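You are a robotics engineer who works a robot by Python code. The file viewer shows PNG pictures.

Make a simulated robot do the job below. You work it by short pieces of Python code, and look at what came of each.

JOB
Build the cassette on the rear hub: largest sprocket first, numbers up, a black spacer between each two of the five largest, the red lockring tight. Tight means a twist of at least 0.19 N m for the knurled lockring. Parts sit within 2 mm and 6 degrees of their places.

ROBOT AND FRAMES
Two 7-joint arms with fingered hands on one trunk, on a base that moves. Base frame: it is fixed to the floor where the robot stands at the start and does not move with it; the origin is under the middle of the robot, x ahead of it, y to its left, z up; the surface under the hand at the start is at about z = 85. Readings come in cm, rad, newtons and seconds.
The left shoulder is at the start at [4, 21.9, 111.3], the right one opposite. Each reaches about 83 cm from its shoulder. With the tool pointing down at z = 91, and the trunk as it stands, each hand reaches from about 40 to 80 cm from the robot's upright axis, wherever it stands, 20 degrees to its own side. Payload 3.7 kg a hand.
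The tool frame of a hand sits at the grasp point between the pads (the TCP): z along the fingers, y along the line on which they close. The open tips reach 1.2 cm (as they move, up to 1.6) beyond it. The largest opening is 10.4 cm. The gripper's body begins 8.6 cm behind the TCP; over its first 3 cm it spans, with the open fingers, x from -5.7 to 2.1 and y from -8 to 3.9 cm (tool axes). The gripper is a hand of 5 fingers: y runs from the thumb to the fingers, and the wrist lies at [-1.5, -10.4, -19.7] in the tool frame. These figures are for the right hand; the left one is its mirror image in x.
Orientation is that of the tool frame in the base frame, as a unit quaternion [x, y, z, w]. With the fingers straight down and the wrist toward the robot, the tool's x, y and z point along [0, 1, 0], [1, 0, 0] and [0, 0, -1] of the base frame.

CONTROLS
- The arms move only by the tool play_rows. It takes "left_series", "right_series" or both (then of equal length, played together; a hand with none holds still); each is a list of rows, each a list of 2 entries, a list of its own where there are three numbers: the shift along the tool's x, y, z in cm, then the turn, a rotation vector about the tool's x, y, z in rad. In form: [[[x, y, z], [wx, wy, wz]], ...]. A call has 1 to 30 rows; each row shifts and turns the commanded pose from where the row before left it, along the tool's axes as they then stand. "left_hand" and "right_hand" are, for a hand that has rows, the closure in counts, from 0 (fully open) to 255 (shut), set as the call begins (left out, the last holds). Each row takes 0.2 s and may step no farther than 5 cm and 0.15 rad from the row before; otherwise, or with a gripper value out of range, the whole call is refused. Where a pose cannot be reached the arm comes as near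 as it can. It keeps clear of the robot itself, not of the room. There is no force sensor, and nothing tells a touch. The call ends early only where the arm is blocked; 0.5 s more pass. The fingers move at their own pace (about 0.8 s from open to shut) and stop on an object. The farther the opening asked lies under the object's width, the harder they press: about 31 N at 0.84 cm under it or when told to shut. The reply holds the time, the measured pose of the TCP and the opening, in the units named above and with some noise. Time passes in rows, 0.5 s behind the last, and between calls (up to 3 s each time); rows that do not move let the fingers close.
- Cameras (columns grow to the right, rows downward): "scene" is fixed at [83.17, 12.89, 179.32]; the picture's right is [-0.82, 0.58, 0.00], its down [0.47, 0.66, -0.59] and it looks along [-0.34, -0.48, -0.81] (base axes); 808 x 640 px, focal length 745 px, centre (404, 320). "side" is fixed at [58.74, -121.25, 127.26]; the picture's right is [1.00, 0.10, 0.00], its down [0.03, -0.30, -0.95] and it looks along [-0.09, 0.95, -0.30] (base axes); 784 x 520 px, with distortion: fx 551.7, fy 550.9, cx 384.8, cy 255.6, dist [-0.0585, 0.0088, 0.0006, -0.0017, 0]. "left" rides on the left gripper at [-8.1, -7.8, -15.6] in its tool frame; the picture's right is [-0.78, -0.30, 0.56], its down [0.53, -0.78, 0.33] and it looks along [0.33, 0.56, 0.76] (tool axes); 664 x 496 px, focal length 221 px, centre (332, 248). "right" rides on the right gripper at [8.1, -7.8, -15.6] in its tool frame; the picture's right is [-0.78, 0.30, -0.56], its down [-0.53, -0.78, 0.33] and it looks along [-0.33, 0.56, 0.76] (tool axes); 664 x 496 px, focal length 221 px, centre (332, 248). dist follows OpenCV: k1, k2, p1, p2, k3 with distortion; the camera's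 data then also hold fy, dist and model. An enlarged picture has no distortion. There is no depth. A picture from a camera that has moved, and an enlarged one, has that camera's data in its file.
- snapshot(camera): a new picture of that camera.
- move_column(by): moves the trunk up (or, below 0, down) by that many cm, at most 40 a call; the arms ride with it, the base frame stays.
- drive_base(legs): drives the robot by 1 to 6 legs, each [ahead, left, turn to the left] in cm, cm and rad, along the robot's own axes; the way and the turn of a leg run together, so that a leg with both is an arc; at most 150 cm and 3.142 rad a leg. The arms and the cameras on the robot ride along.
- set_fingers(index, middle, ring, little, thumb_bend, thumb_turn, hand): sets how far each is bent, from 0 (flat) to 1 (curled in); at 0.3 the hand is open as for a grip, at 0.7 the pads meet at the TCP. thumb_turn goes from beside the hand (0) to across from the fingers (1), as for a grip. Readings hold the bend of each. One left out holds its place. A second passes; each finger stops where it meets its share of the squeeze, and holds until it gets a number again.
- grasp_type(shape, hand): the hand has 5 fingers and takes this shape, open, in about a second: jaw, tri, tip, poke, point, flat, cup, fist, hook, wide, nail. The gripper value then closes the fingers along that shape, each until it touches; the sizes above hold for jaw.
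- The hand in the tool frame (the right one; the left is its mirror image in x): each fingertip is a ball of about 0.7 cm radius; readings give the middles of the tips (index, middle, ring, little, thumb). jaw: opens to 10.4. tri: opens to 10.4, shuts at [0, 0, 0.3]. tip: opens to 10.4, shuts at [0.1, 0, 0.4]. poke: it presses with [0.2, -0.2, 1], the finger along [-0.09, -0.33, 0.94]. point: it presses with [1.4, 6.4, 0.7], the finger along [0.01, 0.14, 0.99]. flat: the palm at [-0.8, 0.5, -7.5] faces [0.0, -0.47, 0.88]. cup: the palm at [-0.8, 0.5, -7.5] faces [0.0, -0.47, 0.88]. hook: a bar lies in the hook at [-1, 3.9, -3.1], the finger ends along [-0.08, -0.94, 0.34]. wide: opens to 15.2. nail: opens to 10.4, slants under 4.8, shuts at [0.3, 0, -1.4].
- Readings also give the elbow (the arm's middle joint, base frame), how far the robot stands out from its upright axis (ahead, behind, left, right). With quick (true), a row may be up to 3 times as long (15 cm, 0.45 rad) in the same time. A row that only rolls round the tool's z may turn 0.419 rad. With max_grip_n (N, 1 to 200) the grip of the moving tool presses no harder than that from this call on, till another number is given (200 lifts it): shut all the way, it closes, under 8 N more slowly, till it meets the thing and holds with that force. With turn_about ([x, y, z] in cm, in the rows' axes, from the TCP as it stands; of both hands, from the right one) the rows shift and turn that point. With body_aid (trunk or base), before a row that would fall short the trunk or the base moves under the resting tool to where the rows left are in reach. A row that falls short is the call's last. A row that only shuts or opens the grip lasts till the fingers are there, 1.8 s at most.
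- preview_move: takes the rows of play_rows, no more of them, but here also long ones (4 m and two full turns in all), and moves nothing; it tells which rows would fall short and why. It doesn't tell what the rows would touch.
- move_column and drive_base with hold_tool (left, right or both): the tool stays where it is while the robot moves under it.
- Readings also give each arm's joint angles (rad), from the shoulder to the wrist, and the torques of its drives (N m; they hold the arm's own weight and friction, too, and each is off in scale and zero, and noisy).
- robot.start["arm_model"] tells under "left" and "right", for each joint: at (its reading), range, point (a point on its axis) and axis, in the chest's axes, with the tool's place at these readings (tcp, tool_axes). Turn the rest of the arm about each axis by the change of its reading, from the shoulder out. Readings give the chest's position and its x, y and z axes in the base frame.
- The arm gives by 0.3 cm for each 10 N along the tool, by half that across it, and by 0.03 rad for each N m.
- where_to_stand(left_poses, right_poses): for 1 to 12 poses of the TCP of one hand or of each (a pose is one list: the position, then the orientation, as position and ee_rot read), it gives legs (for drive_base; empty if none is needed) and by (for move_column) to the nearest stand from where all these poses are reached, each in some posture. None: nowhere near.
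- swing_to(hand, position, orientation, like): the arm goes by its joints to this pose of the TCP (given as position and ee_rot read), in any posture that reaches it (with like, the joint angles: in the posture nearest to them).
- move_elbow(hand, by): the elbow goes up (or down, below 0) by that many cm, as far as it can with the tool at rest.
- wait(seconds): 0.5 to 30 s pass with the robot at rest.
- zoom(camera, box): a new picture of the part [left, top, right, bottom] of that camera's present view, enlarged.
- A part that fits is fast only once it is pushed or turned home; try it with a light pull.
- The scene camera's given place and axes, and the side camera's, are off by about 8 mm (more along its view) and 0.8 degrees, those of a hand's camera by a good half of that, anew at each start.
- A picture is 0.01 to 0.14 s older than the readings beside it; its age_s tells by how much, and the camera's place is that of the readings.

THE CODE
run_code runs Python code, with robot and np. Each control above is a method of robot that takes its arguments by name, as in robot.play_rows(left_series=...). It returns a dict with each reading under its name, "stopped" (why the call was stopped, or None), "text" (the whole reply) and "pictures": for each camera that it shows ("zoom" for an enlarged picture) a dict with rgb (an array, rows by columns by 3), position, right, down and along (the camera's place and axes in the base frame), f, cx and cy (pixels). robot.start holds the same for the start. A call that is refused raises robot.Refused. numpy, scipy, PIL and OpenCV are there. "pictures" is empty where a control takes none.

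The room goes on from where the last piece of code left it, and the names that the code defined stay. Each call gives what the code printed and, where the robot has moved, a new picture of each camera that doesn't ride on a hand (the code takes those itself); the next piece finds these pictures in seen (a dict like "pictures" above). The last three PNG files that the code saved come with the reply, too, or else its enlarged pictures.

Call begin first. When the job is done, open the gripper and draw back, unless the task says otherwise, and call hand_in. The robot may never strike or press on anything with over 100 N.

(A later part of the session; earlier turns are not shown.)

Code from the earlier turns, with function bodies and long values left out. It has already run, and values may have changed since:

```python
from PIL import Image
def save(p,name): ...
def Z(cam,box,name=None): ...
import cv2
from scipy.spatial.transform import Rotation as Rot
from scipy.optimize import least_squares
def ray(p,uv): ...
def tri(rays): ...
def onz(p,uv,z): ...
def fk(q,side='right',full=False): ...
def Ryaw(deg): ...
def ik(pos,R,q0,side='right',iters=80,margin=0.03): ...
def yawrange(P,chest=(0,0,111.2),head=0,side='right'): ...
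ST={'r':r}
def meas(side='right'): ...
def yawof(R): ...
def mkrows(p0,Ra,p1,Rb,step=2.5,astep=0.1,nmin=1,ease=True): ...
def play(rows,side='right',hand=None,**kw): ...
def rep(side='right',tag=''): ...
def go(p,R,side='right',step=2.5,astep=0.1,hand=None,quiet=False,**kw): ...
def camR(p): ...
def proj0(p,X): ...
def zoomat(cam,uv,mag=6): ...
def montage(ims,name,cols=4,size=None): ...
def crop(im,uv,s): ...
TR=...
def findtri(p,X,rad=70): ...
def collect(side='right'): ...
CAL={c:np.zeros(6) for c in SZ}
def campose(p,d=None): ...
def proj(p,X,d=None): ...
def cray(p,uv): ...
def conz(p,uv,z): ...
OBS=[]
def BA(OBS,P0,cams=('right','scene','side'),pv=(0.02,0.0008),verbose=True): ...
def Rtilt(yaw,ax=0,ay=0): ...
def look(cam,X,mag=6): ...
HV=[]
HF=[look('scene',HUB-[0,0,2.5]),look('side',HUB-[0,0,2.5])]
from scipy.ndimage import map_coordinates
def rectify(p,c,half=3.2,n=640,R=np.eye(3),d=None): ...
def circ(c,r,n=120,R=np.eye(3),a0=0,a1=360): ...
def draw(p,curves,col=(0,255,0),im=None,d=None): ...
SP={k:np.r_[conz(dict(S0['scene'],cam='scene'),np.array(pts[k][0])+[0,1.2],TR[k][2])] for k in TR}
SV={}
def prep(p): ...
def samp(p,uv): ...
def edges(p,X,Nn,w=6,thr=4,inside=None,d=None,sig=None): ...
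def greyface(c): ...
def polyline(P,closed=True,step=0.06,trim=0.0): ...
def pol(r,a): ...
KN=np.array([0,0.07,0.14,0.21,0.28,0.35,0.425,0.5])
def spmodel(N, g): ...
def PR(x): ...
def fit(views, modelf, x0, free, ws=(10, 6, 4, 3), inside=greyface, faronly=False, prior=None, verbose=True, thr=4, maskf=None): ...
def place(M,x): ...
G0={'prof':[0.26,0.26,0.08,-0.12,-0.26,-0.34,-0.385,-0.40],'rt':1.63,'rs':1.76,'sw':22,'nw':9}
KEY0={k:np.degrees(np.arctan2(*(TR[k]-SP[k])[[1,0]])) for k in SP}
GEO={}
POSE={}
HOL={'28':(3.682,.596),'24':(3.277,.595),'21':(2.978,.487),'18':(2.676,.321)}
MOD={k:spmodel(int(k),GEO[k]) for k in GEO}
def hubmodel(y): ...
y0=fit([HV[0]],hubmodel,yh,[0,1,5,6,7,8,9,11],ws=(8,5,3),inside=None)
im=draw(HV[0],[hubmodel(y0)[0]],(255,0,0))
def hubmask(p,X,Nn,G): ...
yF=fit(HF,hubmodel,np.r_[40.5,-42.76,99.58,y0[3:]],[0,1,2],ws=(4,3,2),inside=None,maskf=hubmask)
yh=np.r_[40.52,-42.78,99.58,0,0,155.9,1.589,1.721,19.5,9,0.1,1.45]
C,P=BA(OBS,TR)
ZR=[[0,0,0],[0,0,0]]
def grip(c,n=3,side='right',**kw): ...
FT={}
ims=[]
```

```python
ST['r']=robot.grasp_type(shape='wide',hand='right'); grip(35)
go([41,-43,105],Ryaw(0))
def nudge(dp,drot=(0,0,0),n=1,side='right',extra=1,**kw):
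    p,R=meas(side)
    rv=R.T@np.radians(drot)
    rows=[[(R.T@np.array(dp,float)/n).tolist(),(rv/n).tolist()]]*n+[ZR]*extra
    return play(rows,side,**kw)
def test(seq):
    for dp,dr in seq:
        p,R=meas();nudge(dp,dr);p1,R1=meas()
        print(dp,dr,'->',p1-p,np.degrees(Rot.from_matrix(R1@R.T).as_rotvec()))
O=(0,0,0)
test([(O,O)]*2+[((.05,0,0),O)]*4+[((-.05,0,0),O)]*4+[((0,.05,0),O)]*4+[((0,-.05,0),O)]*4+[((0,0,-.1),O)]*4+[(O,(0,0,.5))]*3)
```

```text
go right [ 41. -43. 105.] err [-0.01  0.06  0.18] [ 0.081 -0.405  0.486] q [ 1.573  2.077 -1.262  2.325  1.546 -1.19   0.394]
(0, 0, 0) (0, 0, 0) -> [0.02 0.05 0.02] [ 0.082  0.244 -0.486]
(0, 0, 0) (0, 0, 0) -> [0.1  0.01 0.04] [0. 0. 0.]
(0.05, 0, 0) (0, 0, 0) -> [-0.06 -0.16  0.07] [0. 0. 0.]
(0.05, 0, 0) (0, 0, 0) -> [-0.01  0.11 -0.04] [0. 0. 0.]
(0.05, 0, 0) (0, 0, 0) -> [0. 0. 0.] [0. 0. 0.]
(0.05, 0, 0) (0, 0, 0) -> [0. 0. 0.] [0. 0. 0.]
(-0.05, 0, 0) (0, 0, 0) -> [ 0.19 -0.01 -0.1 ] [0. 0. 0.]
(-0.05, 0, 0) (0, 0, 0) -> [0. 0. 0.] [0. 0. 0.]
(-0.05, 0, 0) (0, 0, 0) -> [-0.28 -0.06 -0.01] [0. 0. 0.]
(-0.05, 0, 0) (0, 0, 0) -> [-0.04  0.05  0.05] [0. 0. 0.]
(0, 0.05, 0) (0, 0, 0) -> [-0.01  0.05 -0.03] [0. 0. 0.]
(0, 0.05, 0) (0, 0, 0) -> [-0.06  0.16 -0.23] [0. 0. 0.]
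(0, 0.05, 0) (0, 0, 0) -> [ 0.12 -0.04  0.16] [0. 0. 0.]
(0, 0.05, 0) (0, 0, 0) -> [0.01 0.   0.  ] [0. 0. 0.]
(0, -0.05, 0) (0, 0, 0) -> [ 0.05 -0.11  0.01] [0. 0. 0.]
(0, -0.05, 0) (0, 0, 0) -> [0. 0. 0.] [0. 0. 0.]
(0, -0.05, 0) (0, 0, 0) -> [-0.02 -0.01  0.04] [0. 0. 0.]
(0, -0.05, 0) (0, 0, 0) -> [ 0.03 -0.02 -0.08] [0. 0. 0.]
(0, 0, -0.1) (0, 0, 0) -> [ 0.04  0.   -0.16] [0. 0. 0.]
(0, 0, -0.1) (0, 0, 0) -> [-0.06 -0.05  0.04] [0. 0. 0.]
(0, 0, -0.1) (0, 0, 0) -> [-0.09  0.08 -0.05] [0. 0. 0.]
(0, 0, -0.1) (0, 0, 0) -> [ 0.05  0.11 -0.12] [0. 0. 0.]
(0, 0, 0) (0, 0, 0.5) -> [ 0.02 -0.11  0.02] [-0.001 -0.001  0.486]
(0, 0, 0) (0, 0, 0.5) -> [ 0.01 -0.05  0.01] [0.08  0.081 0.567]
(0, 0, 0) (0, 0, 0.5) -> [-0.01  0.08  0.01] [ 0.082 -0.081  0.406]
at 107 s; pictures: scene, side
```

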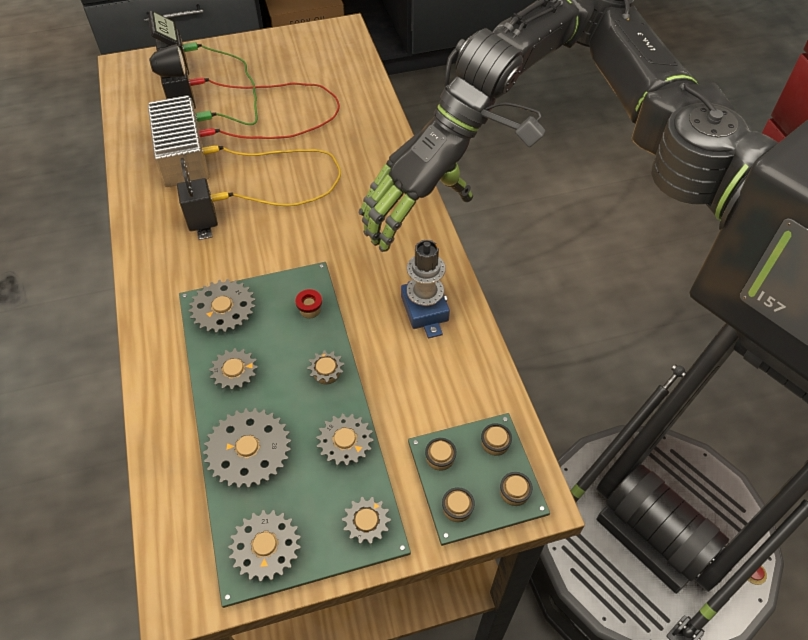

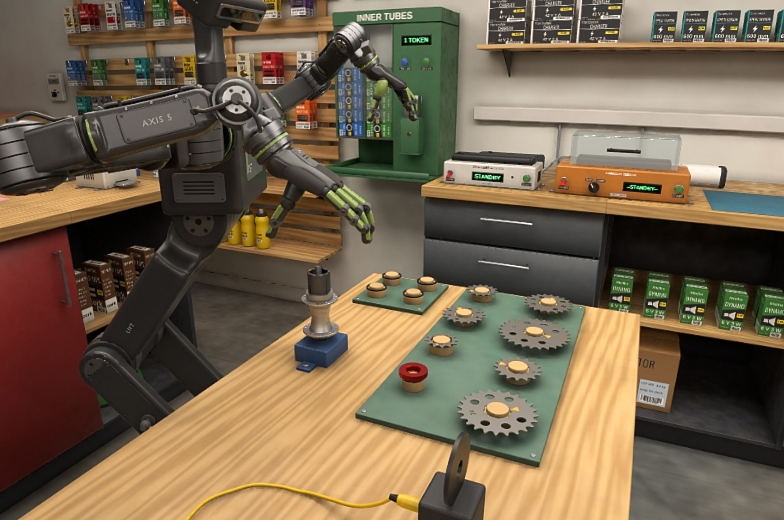

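```python
def shiftof(a,b,uv,s=50):
    A=cv2.cvtColor(crop(a['rgb'],uv,s),cv2.COLOR_RGB2GRAY).astype(np.float32);B=cv2.cvtColor(crop(b['rgb'],uv,s+25),cv2.COLOR_RGB2GRAY).astype(np.float32)
    m=cv2.matchTemplate(B,A,cv2.TM_CCOEFF_NORMED);j,i=np.unravel_index(m.argmax(),m.shape)
    def sub(a,b,c):return 0.5*(a-c)/(a-2*b+c)
    return np.array([i+sub(*m[j,i-1:i+2]),j+sub(*m[j-1:j+2,i])])-25
p,R=meas();Xt=p+R@np.array([0,6.3,-4.5])
def two(X): return [look('scene',X),look('side',X)]
ref=two(Xt);montage([crop(q['rgb'],proj(q,Xt)[0],50) for q in ref],'a.png',2,300)
def realpos():
    v=two(Xt);return tri([cray(b,proj(a,Xt)[0]+shiftof(a,b,proj(a,Xt)[0],40)) for a,b in zip(ref,v)])[0]-Xt
c0=np.array(robot.snapshot(camera='right')['pictures']['right']['position']);p0=meas()[0];cum=np.zeros(3)
for dp in [O,O]+[(.04,0,0)]*4+[(-.04,0,0)]*4+[(0,.04,0)]*4+[(0,-.04,0)]*4+[(0,0,-.05)]*4+[(0,0,.05)]*4:
    nudge(dp);cum+=dp
    c=np.array(robot.snapshot(camera='right')['pictures']['right']['position'])
    print(cum,'real',realpos(),'read',meas()[0]-p0,'cam',c-c0)
```

```text
[0. 0. 0.] real [ 0.014 -0.005  0.008] read [0.01 0.   0.  ] cam [0.02 0.   0.01]
[0. 0. 0.] real [0.014 0.002 0.005] read [0.01 0.   0.  ] cam [0.02 0.01 0.  ]
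[0.04 0.   0.  ] real [0.013 0.001 0.003] read [0.01 0.   0.  ] cam [0.02 0.01 0.  ]
[0.08 0.   0.  ] real [ 0.067 -0.048  0.015] read [0.1  0.12 0.  ] cam [ 0.32  0.13 -0.07]
[0.12 0.   0.  ] real [0.136 0.031 0.045] read [ 0.14  0.02 -0.04] cam [ 0.19  0.15 -0.06]
[0.16 0.   0.  ] real [0.176 0.017 0.038] read [ 0.14  0.02 -0.04] cam [ 0.19  0.14 -0.06]
[0.12 0.   0.  ] real [0.177 0.016 0.04 ] read [ 0.14  0.02 -0.04] cam [ 0.19  0.14 -0.06]
[0.08 0.   0.  ] real [0.145 0.002 0.029] read [ 0.09 -0.06  0.05] cam [ 0.15 -0.07 -0.12]
[0.04 0.   0.  ] real [0.112 0.004 0.052] read [ 0.09 -0.06  0.06] cam [ 0.14 -0.07 -0.12]
[-0.  0.  0.] real [ 0.054 -0.022  0.016] read [ 0.11 -0.05 -0.14] cam [ 0.11  0.04 -0.06]
[-0.    0.04  0.  ] real [ 0.064 -0.066 -0.034] read [ 0.11 -0.06 -0.14] cam [ 0.11  0.03 -0.06]
[-0.    0.08  0.  ] real [ 0.063 -0.067 -0.034] read [ 0.11 -0.06 -0.14] cam [ 0.11  0.03 -0.06]
[-0.    0.12  0.  ] real [ 0.053 -0.002  0.096] read [-0.07  0.07 -0.03] cam [ 0.2   0.03 -0.1 ]
[-0.    0.16  0.  ] real [0.055 0.017 0.085] read [-0.07  0.08 -0.04] cam [ 0.2   0.03 -0.11]
[-0.    0.12  0.  ] real [0.021 0.09  0.041] read [-0.04  0.09  0.01] cam [ 0.01  0.12 -0.03]
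[-0.    0.08  0.  ] real [-0.012  0.085  0.004] read [-0.05  0.09  0.01] cam [ 0.01  0.12 -0.03]
[-0.    0.04  0.  ] real [0.001 0.026 0.019] read [-0.03  0.01 -0.09] cam [-0.02  0.12 -0.03]
[-0. -0.  0.] real [0.004 0.024 0.017] read [-0.03  0.   -0.09] cam [-0.02  0.12 -0.03]
[-0.   -0.   -0.05] real [-0.015 -0.05  -0.093] read [-0.08 -0.06 -0.2 ] cam [ 0.18  0.11 -0.16]
[-0.  -0.  -0.1] real [-0.045 -0.033 -0.069] read [-0.08 -0.06 -0.19] cam [ 0.17  0.12 -0.15]
[-0.   -0.   -0.15] real [-0.024 -0.084 -0.161] read [-0.05 -0.12 -0.16] cam [ 0.08 -0.01 -0.3 ]
[-0.  -0.  -0.2] real [-0.031 -0.101 -0.159] read [-0.06 -0.12 -0.16] cam [ 0.08 -0.01 -0.3 ]
[-0.   -0.   -0.15] real [ 0.04  -0.079 -0.145] read [ 0.07 -0.03 -0.15] cam [ 0.24  0.02 -0.14]
[-0.  -0.  -0.1] real [ 0.035 -0.019 -0.028] read [ 0.03  0.07 -0.19] cam [ 0.05  0.09 -0.12]
[-0.   -0.   -0.05] real [ 0.055 -0.038 -0.027] read [ 0.05  0.02 -0.18] cam [ 0.22  0.09 -0.08]
[-0. -0. -0.] real [ 0.    -0.061 -0.013] read [-0.01  0.02 -0.17] cam [ 0.18 -0.05 -0.18]
at 121 s; pictures: scene, side, a.png
```

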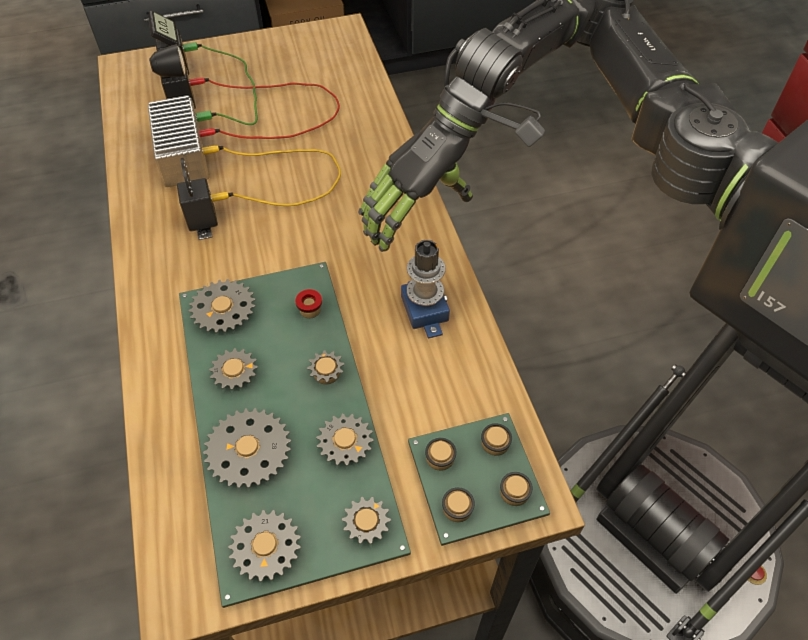

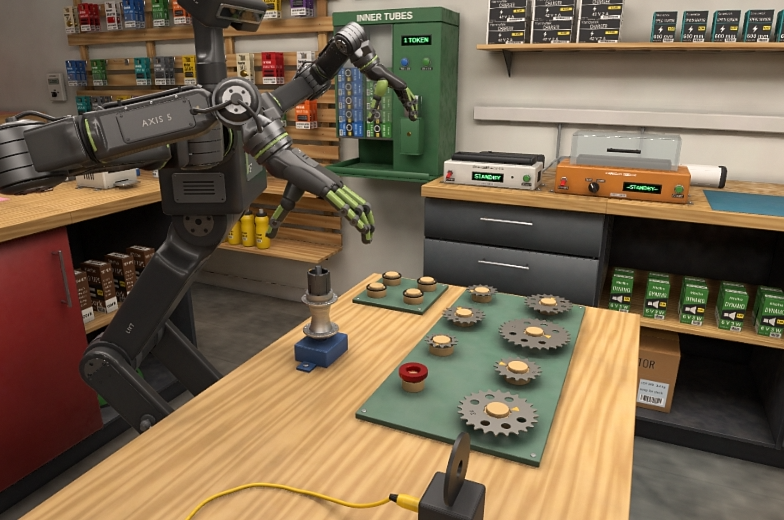

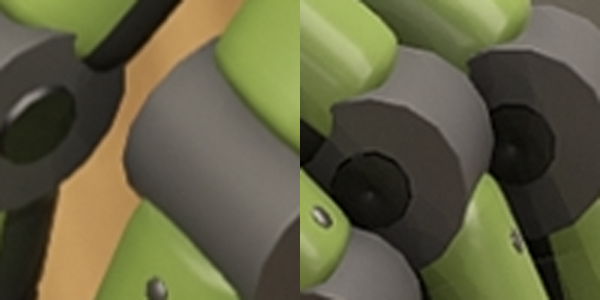

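```python
CMD={'right':meas('right'),'left':meas('left')}
def play(rows,side='right',hand=None,**kw):
    for i in range(0,len(rows),30):
        a={side+'_series':rows[i:i+30]}
        if hand is not None and i==0:a[side+'_hand']=hand
        a.update(kw)
        r=robot.play_rows(**a); ST['r']=r
        p,R=CMD[side]
        for s,w in rows[i:i+30]:
            p=p+R@np.array(s,float);R=R@Rot.from_rotvec(w).as_matrix()
        CMD[side]=(p,R)
        if r['stopped']:
            print('STOPPED',r['stopped']);CMD[side]=meas(side);raise RuntimeError('stopped: '+str(r['stopped']))
    return r
def blend(side='right',a=0.3):
    p,R=CMD[side];pm,Rm=meas(side)
    if np.linalg.norm(pm-p)>0.6: print('far off',pm-p);return
    CMD[side]=(p+a*(pm-p),Rot.from_rotvec(a*Rot.from_matrix(Rm@R.T).as_rotvec()).as_matrix()@R)
def go(p,R=None,side='right',step=2.5,astep=0.1,hand=None,quiet=False,free=True,settle=1,**kw):
    p0,Ra=CMD[side]; p=np.array(p,float); R=Ra if R is None else R
    r=play(mkrows(p0,Ra,p,R,step,astep)+[ZR]*settle,side,hand,**kw)
    p1,R1=meas(side)
    if not quiet: print('go',side,p,'yaw %.1f'%yawof(R),'err',(p1-p).round(2),np.degrees(Rot.from_matrix(R1@R.T).as_rotvec()).round(2),'q',np.array(r[side+'_joint angles']).round(2))
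    if free: blend(side)
    return r
def up(dz,step=0.5,side='right',**kw): return go(CMD[side][0]+[0,0,dz],side=side,step=step,**kw)
def tips(side='right'):
    r=ST['r'];print('   w',r[side+'_width'],'tips',r[side+'_fingertips'],'tq',r[side+'_joint torques'])
ch=ST['r']['chest position']
print(ch,{k:yawrange(np.r_[POSE[k][:2],87.5],ch,6.3) for k in POSE})
for k in POSE:
    POSE[k]=fit([SV[k]],lambda x:place(MOD[k],x),np.r_[POSE[k][:2],TR[k][2]-0.01,POSE[k][3:]],[0,1,5],ws=(4,3))
go([55,-42,105],Ryaw(10))
def tcp_for(c,R,off): return np.array(c)-R@np.array(off,float)
Rg=Ryaw(42)
go(tcp_for(POSE['28'][:3],Rg,(-0.3,0,-0.5))+[0,0,5],Rg)
```

```text
[7.32, -1.97, 117.36] {'28': [-83.7, 46.3], '24': [-103.7, 16.3], '21': [-53.7, 36.3], '18': [-163.7, 136.3], '16': [-103.7, 36.3], '14': [-123.7, 116.3], '12': [-163.7, 156.3]}
   fit [ 75.008 -36.371  87.725   0.      0.    -39.258] ['scene n=632 inl=569 med=0.19']
   fit [ 66.787 -59.903  87.726   0.      0.      7.75 ] ['scene n=524 inl=477 med=0.15']
   fit [ 79.615 -23.191  87.732   0.      0.     54.739] ['scene n=532 inl=491 med=0.14']
   fit [ 63.599 -29.734  87.743   0.      0.    101.733] ['scene n=491 inl=483 med=0.13']
   fit [ 70.735 -48.599  87.733   0.      0.    148.759] ['scene n=362 inl=353 med=0.14']
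   fit [  67.546  -18.44    88.063    0.       0.    -164.261] ['scene n=338 inl=309 med=0.19']
   fit [  59.652  -41.026   88.066    0.       0.    -117.257] ['scene n=307 inl=306 med=0.21']
go right [ 55. -42. 105.] yaw 10.0 err [0.04 0.02 0.32] [-0.19  0.31 -0.02] q [ 1.47  1.61 -1.21  1.9   1.5  -1.18  0.25]
go right [ 74.807 -36.148  92.225] yaw 42.0 err [ 0.08 -0.03  0.03] [ 0.1  -0.05 -0.01] q [ 1.35  0.83 -1.26  0.76  1.83 -1.09 -0.84]
at 127 s; pictures: scene, side
```

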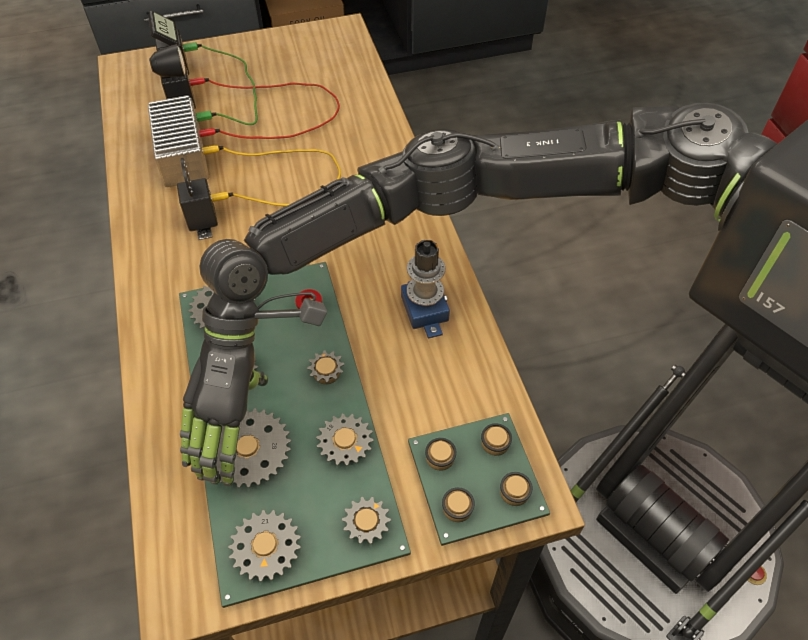

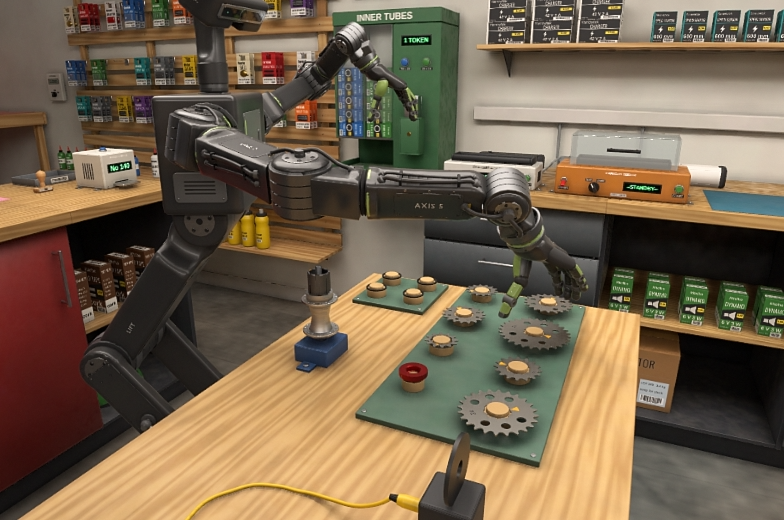

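```python
up(-5,step=1.0); tips()
def views3(X,mh=3.0,ms=6): return [look('scene',X,ms),look('side',X,ms),look('right',X,mh)]
vs=views3(POSE['28'][:3],2.5,5)
montage([v['rgb'] for v in vs],'a.png',2)
```

```text
go right [ 74.832 -36.157  87.232] yaw 42.0 err [-0.09 -0.06 -0.08] [ 0.07 -0.03 -0.  ] q [ 1.25  0.78 -1.22  0.68  1.84 -1.03 -0.93]
   w 13.17 tips [[0.6, 7.2, -0.67], [-1.05, 7.25, -0.51], [-2.82, 7.3, -0.89], [-4.42, 6.94, -2.9], [0.07, -7.34, -0.61]] tq [15.66, 2.84, 4.53, 1.45, 0.59, 0.5, 0.0]
at 128 s; pictures: scene, side, a.png
```

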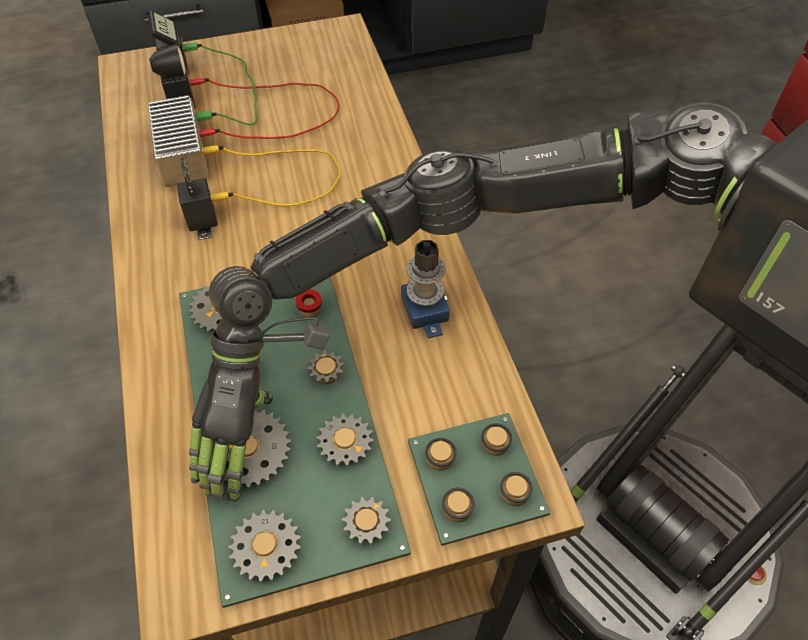

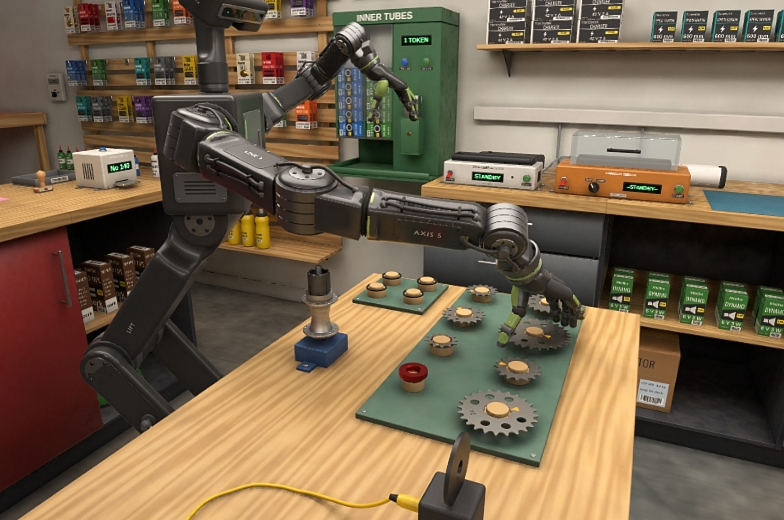

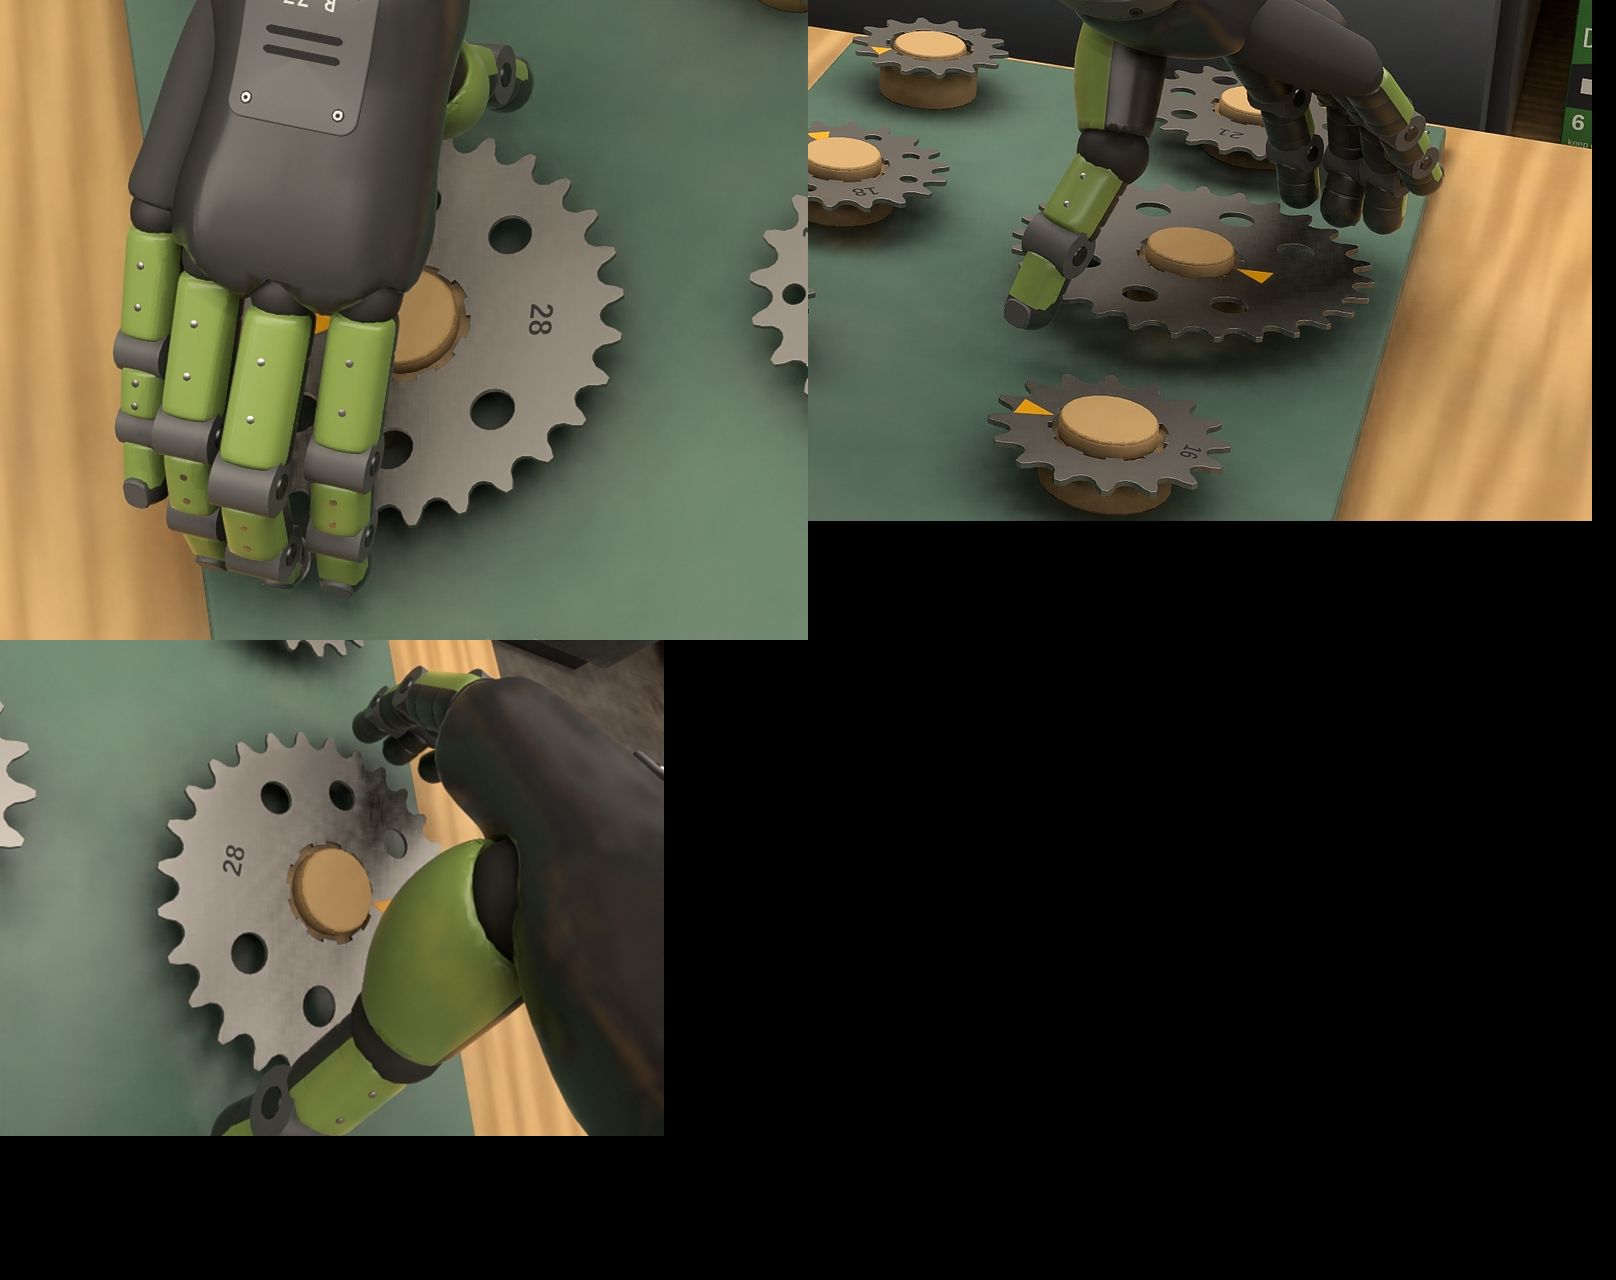

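```python
up(-0.15)
grip(52,n=2,max_grip_n=10);tips()
grip(255,n=4,max_grip_n=10);tips()
def face2(c): return (c[:,0]>35)&(c[:,0]>=c[:,1]-1)&(c[:,0]-c[:,2]<0.28*c[:,0])
def track(k,x0,vs=None,ws=(10,7,5,3,2),show='a.png',usehand=False):
    if vs is None: vs=views3(x0[:3],{'28':3,'24':3.5,'21':3.8,'18':4.5}.get(k,5),6)
    x=fit(vs[:2],lambda x:place(MOD[k],x),x0,[0,1,2,3,4,5],ws=ws,inside=face2)
    if len(vs)>2: xh=fit(vs[2:],lambda x:place(MOD[k],x),x,[0,1,2,3,4,5],ws=(12,8,5,3),inside=face2)
    if show: montage([draw(v,[place(MOD[k],x if i<2 else xh)[0]],(255,0,0)) for i,v in enumerate(vs)],show,2)
    return x,vs
x,vs=track('28',POSE['28'])
```

```text
go right [ 74.805 -36.176  87.058] yaw 42.0 err [0.16 0.03 0.08] [ 0.05 -0.02 -0.  ] q [ 1.25  0.78 -1.22  0.66  1.85 -1.03 -0.93]
   w 12.16 tips [[0.68, 6.83, -0.16], [-1.11, 6.87, -0.14], [-2.79, 6.76, -0.58], [-4.33, 6.53, -2.47], [0.02, -6.81, -0.25]] tq [15.92, 3.08, 4.01, 1.48, 0.51, 0.42, 0.01]
   w 11.39 tips [[0.53, 6.46, -0.21], [-1.09, 6.22, 0.16], [-2.76, 5.83, 0.01], [-4.36, 5.54, -1.79], [0.11, -6.18, 0.03]] tq [15.68, 1.97, 3.84, 1.44, 0.47, 0.41, 0.08]
   fit [ 75.02  -36.377  87.761   1.177  -1.082 -38.966] ['scene n=306 inl=269 med=0.21', 'side n=375 inl=299 med=0.36']
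   fit [ 75.112 -36.417  87.882   1.017  -1.099 -38.903] ['right n=391 inl=340 med=0.19']
at 132 s; pictures: scene, side, a.png
```

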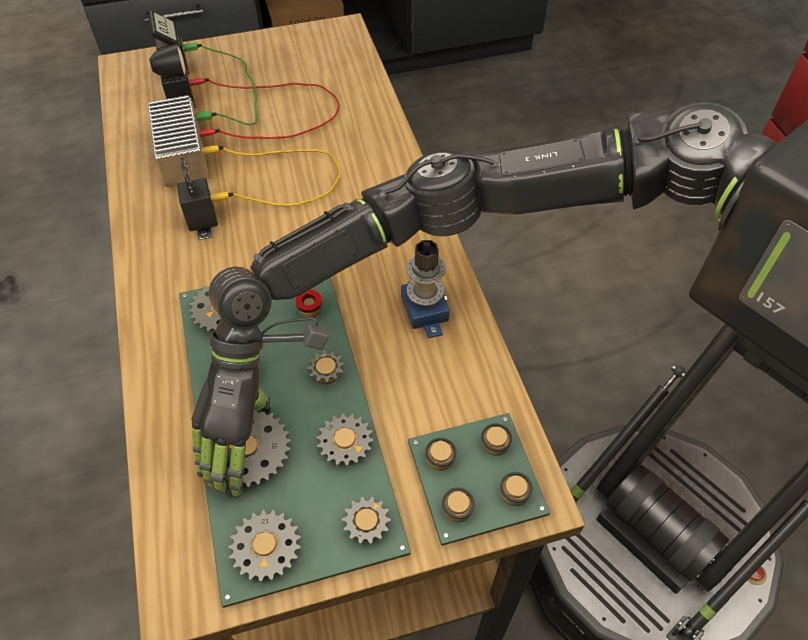

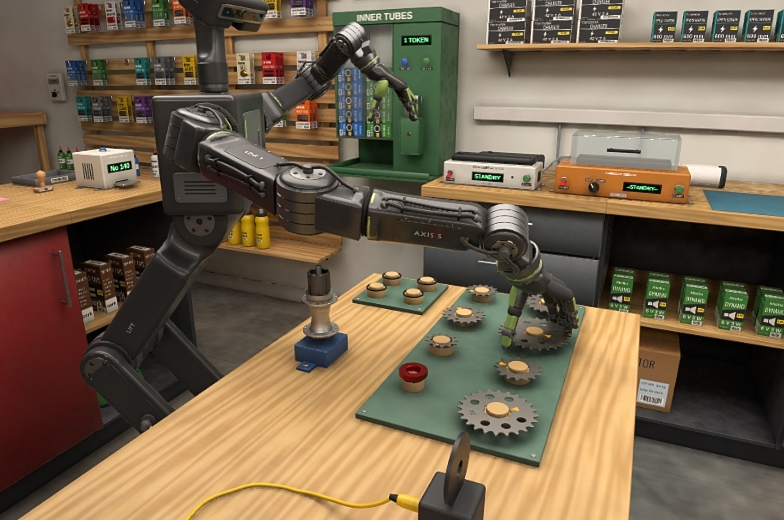

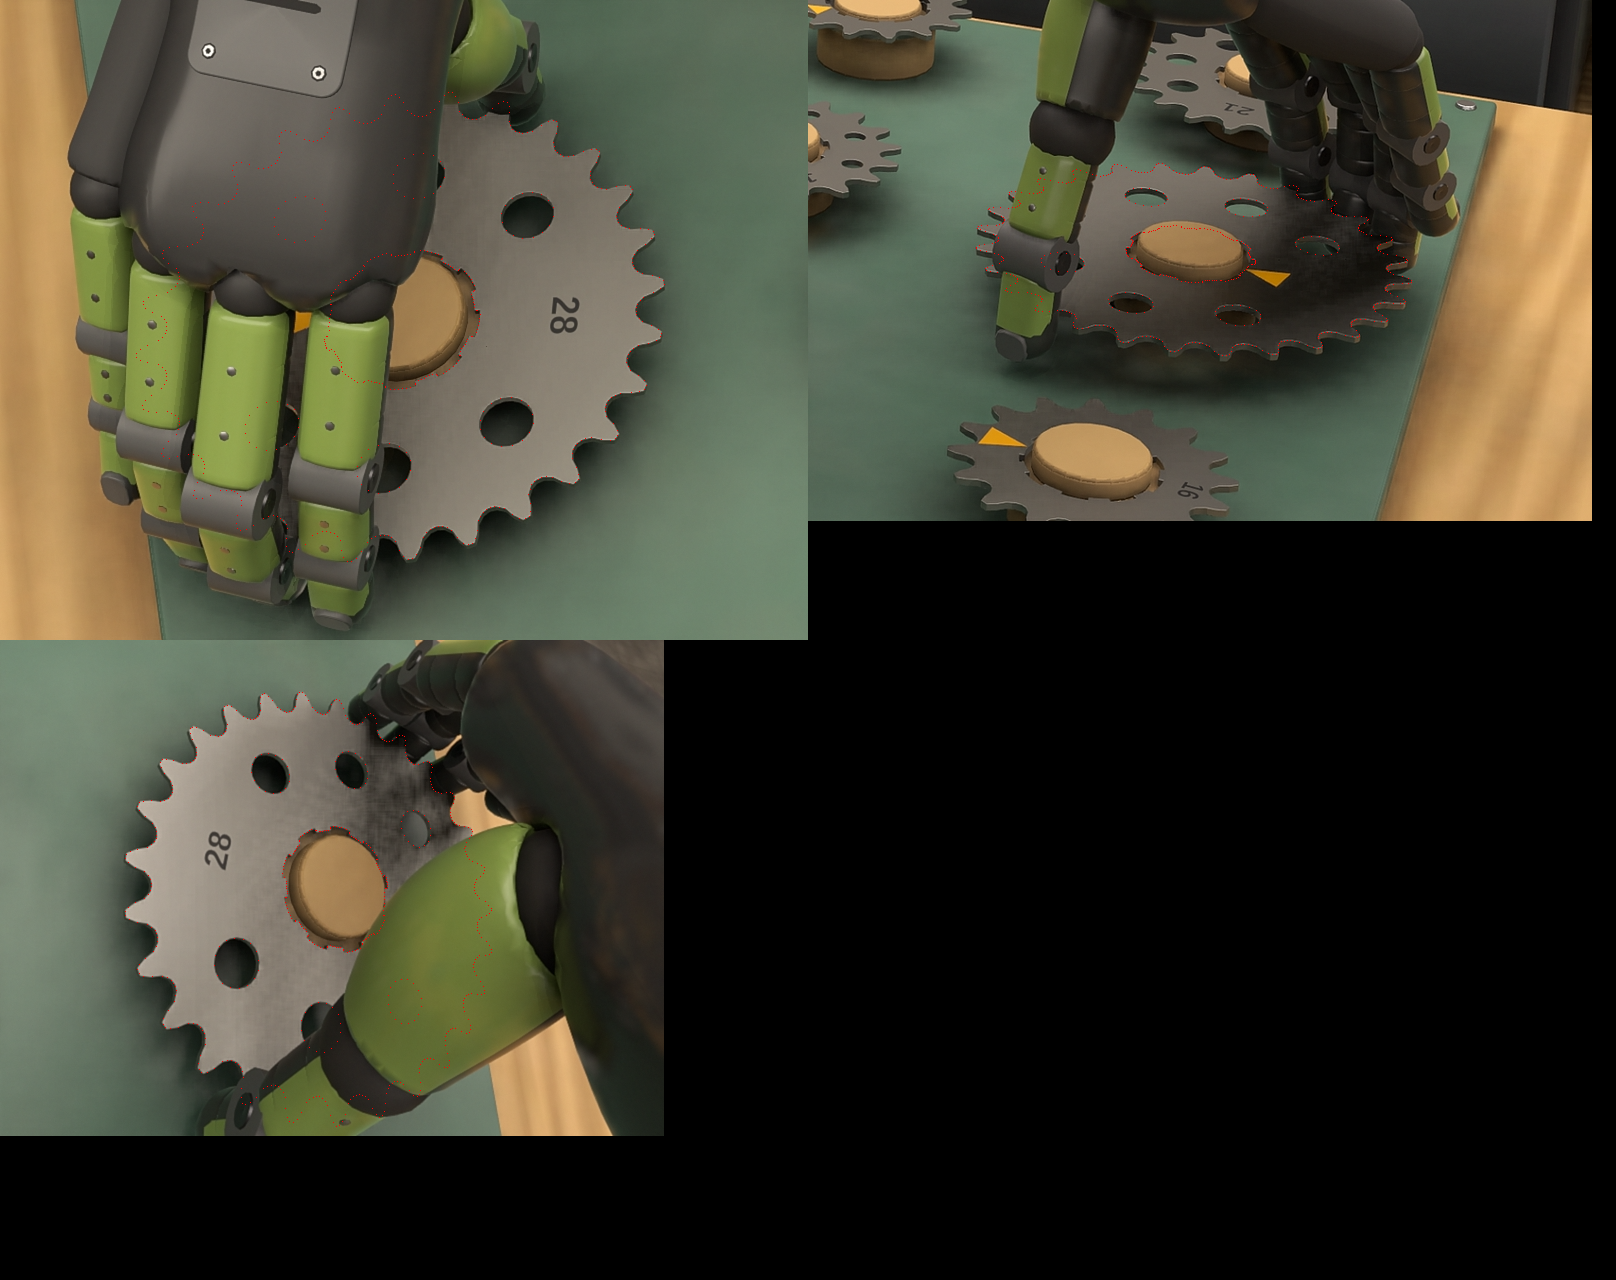

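```python
def RP(t,R):
    z=R[:,2];ax=np.cross([0,0,1],z);s=np.linalg.norm(ax);rv=ax/s*np.arcsin(min(s,1)) if s>1e-9 else np.zeros(3)
    Rz=Rot.from_rotvec(-rv).as_matrix()@R
    return np.r_[t,np.degrees(rv[:2]),np.degrees(np.arctan2(Rz[1,0],Rz[0,0]))]
HELD={}
def sethold(x):
    t,R=PR(x);p,Rt=CMD['right'];HELD['t']=Rt.T@(t-p);HELD['R']=Rt.T@R
    print('   in hand',HELD['t'],'normal',HELD['R'][:,2])
def predict():
    p,Rt=CMD['right'];return RP(p+Rt@HELD['t'],Rt@HELD['R'])
def partto(x,**kw):
    t,R=PR(x);Rt=R@HELD['R'].T;kw.setdefault('free',False)
    return go(t-Rt@HELD['t'],Rt,**kw)
sethold(x)
up(1.5,step=0.4,free=False);tips()
x,vs=track('28',predict());sethold(x)
```

```text
in hand [-0.267 -0.013 -0.679] normal [-0.002 -0.027 -1.   ]
go right [ 74.851 -36.168  88.582] yaw 42.0 err [ 0.02 -0.03  0.18] [ 0.04 -0.02 -0.  ] q [ 1.28  0.8  -1.27  0.7   1.87 -1.03 -0.91]
   w 9.13 tips [[0.5, 4.72, 0.55], [-1.12, 4.74, 0.41], [-2.76, 5.53, 0.09], [-4.36, 4.82, -1.53], [0.0, -4.24, 0.48]] tq [15.1, 2.32, 3.95, 0.82, 0.29, 0.32, -0.02]
   fit [ 75.02  -36.389  89.075   2.056  -1.729 -38.555] ['scene n=58 inl=33 med=0.65', 'side n=85 inl=41 med=0.87']
   fit [ 75.191 -36.381  88.916   2.411   2.653 -40.014] ['right n=86 inl=37 med=1.03']
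   in hand [-0.277 -0.022 -0.493] normal [-0.006 -0.045 -0.999]
at 133 s; pictures: scene, side, a.png
```

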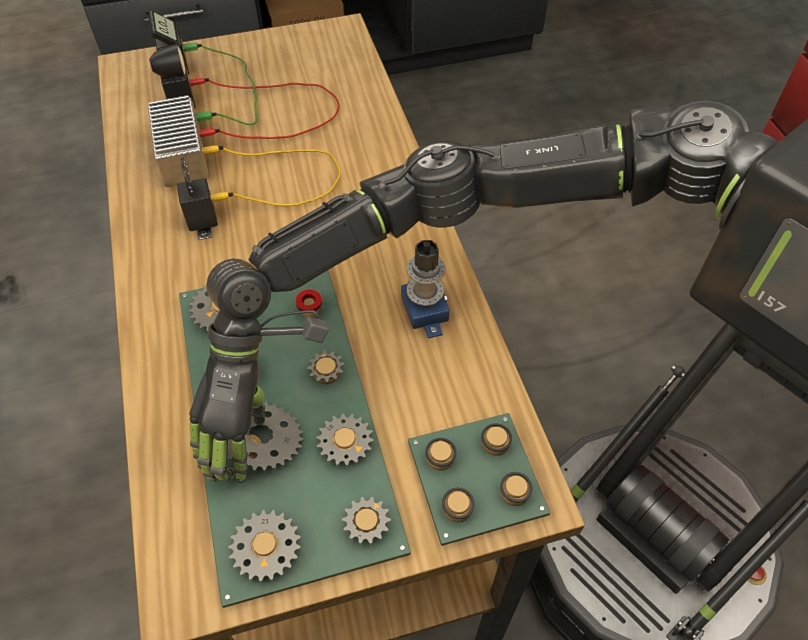

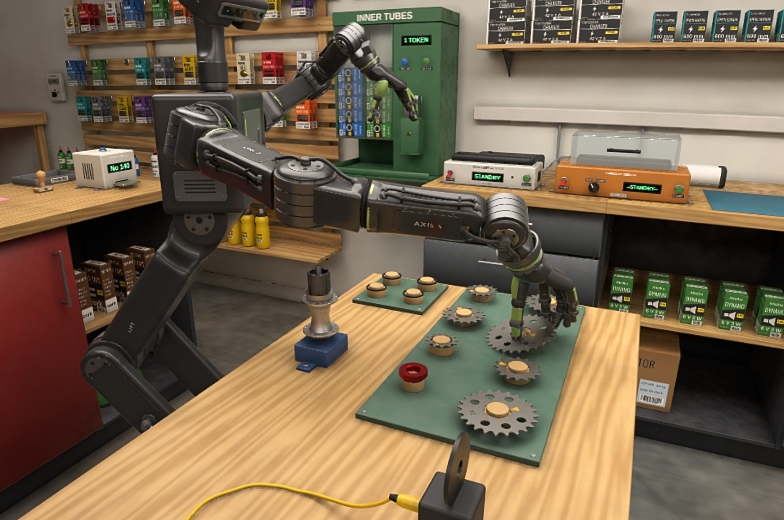

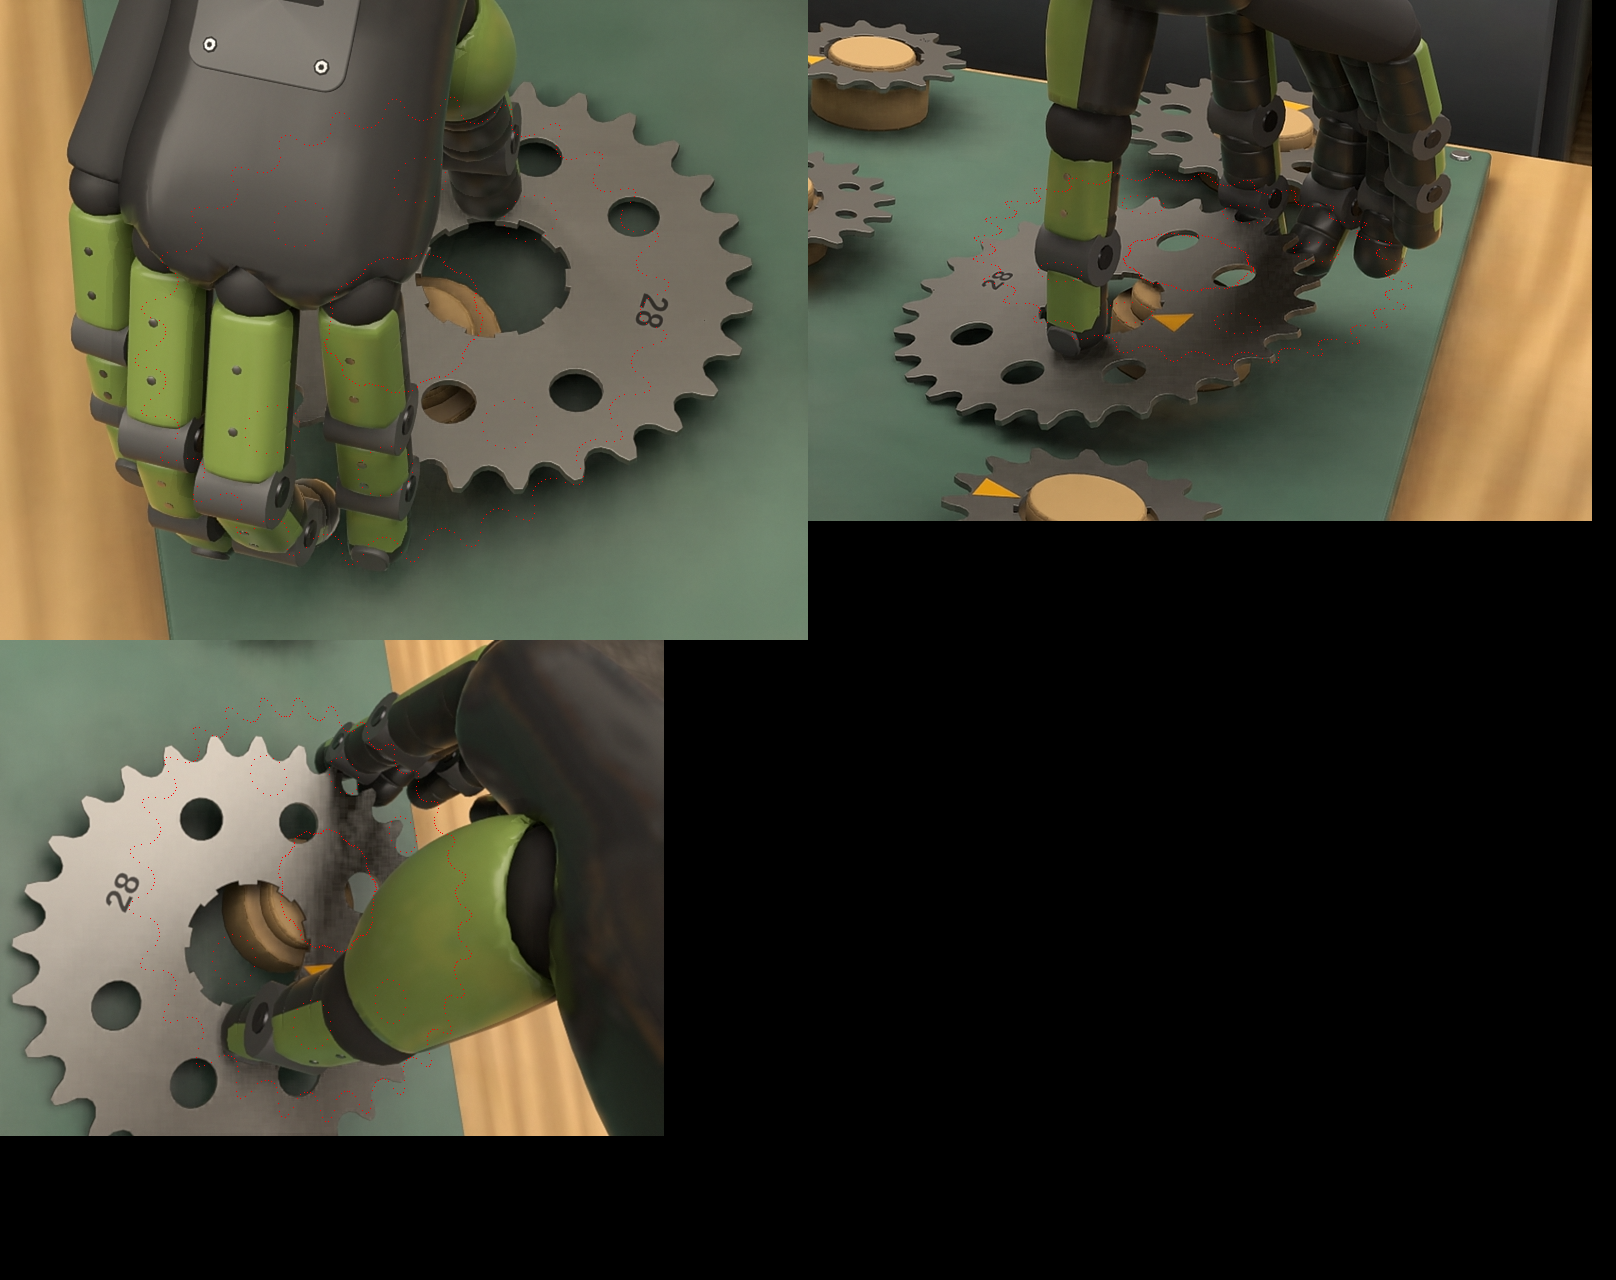

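```python
vslip=vs
grip(30,n=4);tips()
up(6,step=1.0)
go([66,-36,97],Ryaw(-10))
X=np.array([72.5,-36,87.3])
vs=views3(X,3,5)
montage([v['rgb'] for v in vs],'a.png',2)
```

```text
w 13.39 tips [[0.56, 7.38, -0.67], [-1.1, 7.36, -0.6], [-2.75, 7.52, -1.06], [-4.44, 7.04, -3.02], [-0.07, -7.4, -0.74]] tq [16.03, 2.49, 4.6, 1.3, 0.49, 0.45, 0.04]
go right [ 74.851 -36.168  94.582] yaw 42.0 err [0.01 0.08 0.03] [ 0.04 -0.02 -0.  ] q [ 1.38  0.84 -1.26  0.77  1.82 -1.12 -0.81]
go right [ 66. -36.  97.] yaw -10.0 err [ 0.12  0.09 -0.01] [-0.18 -0.15 -0.23] q [ 1.47  1.21 -1.46  1.71  1.05 -1.15  0.88]
at 139 s; pictures: scene, side, a.png
```

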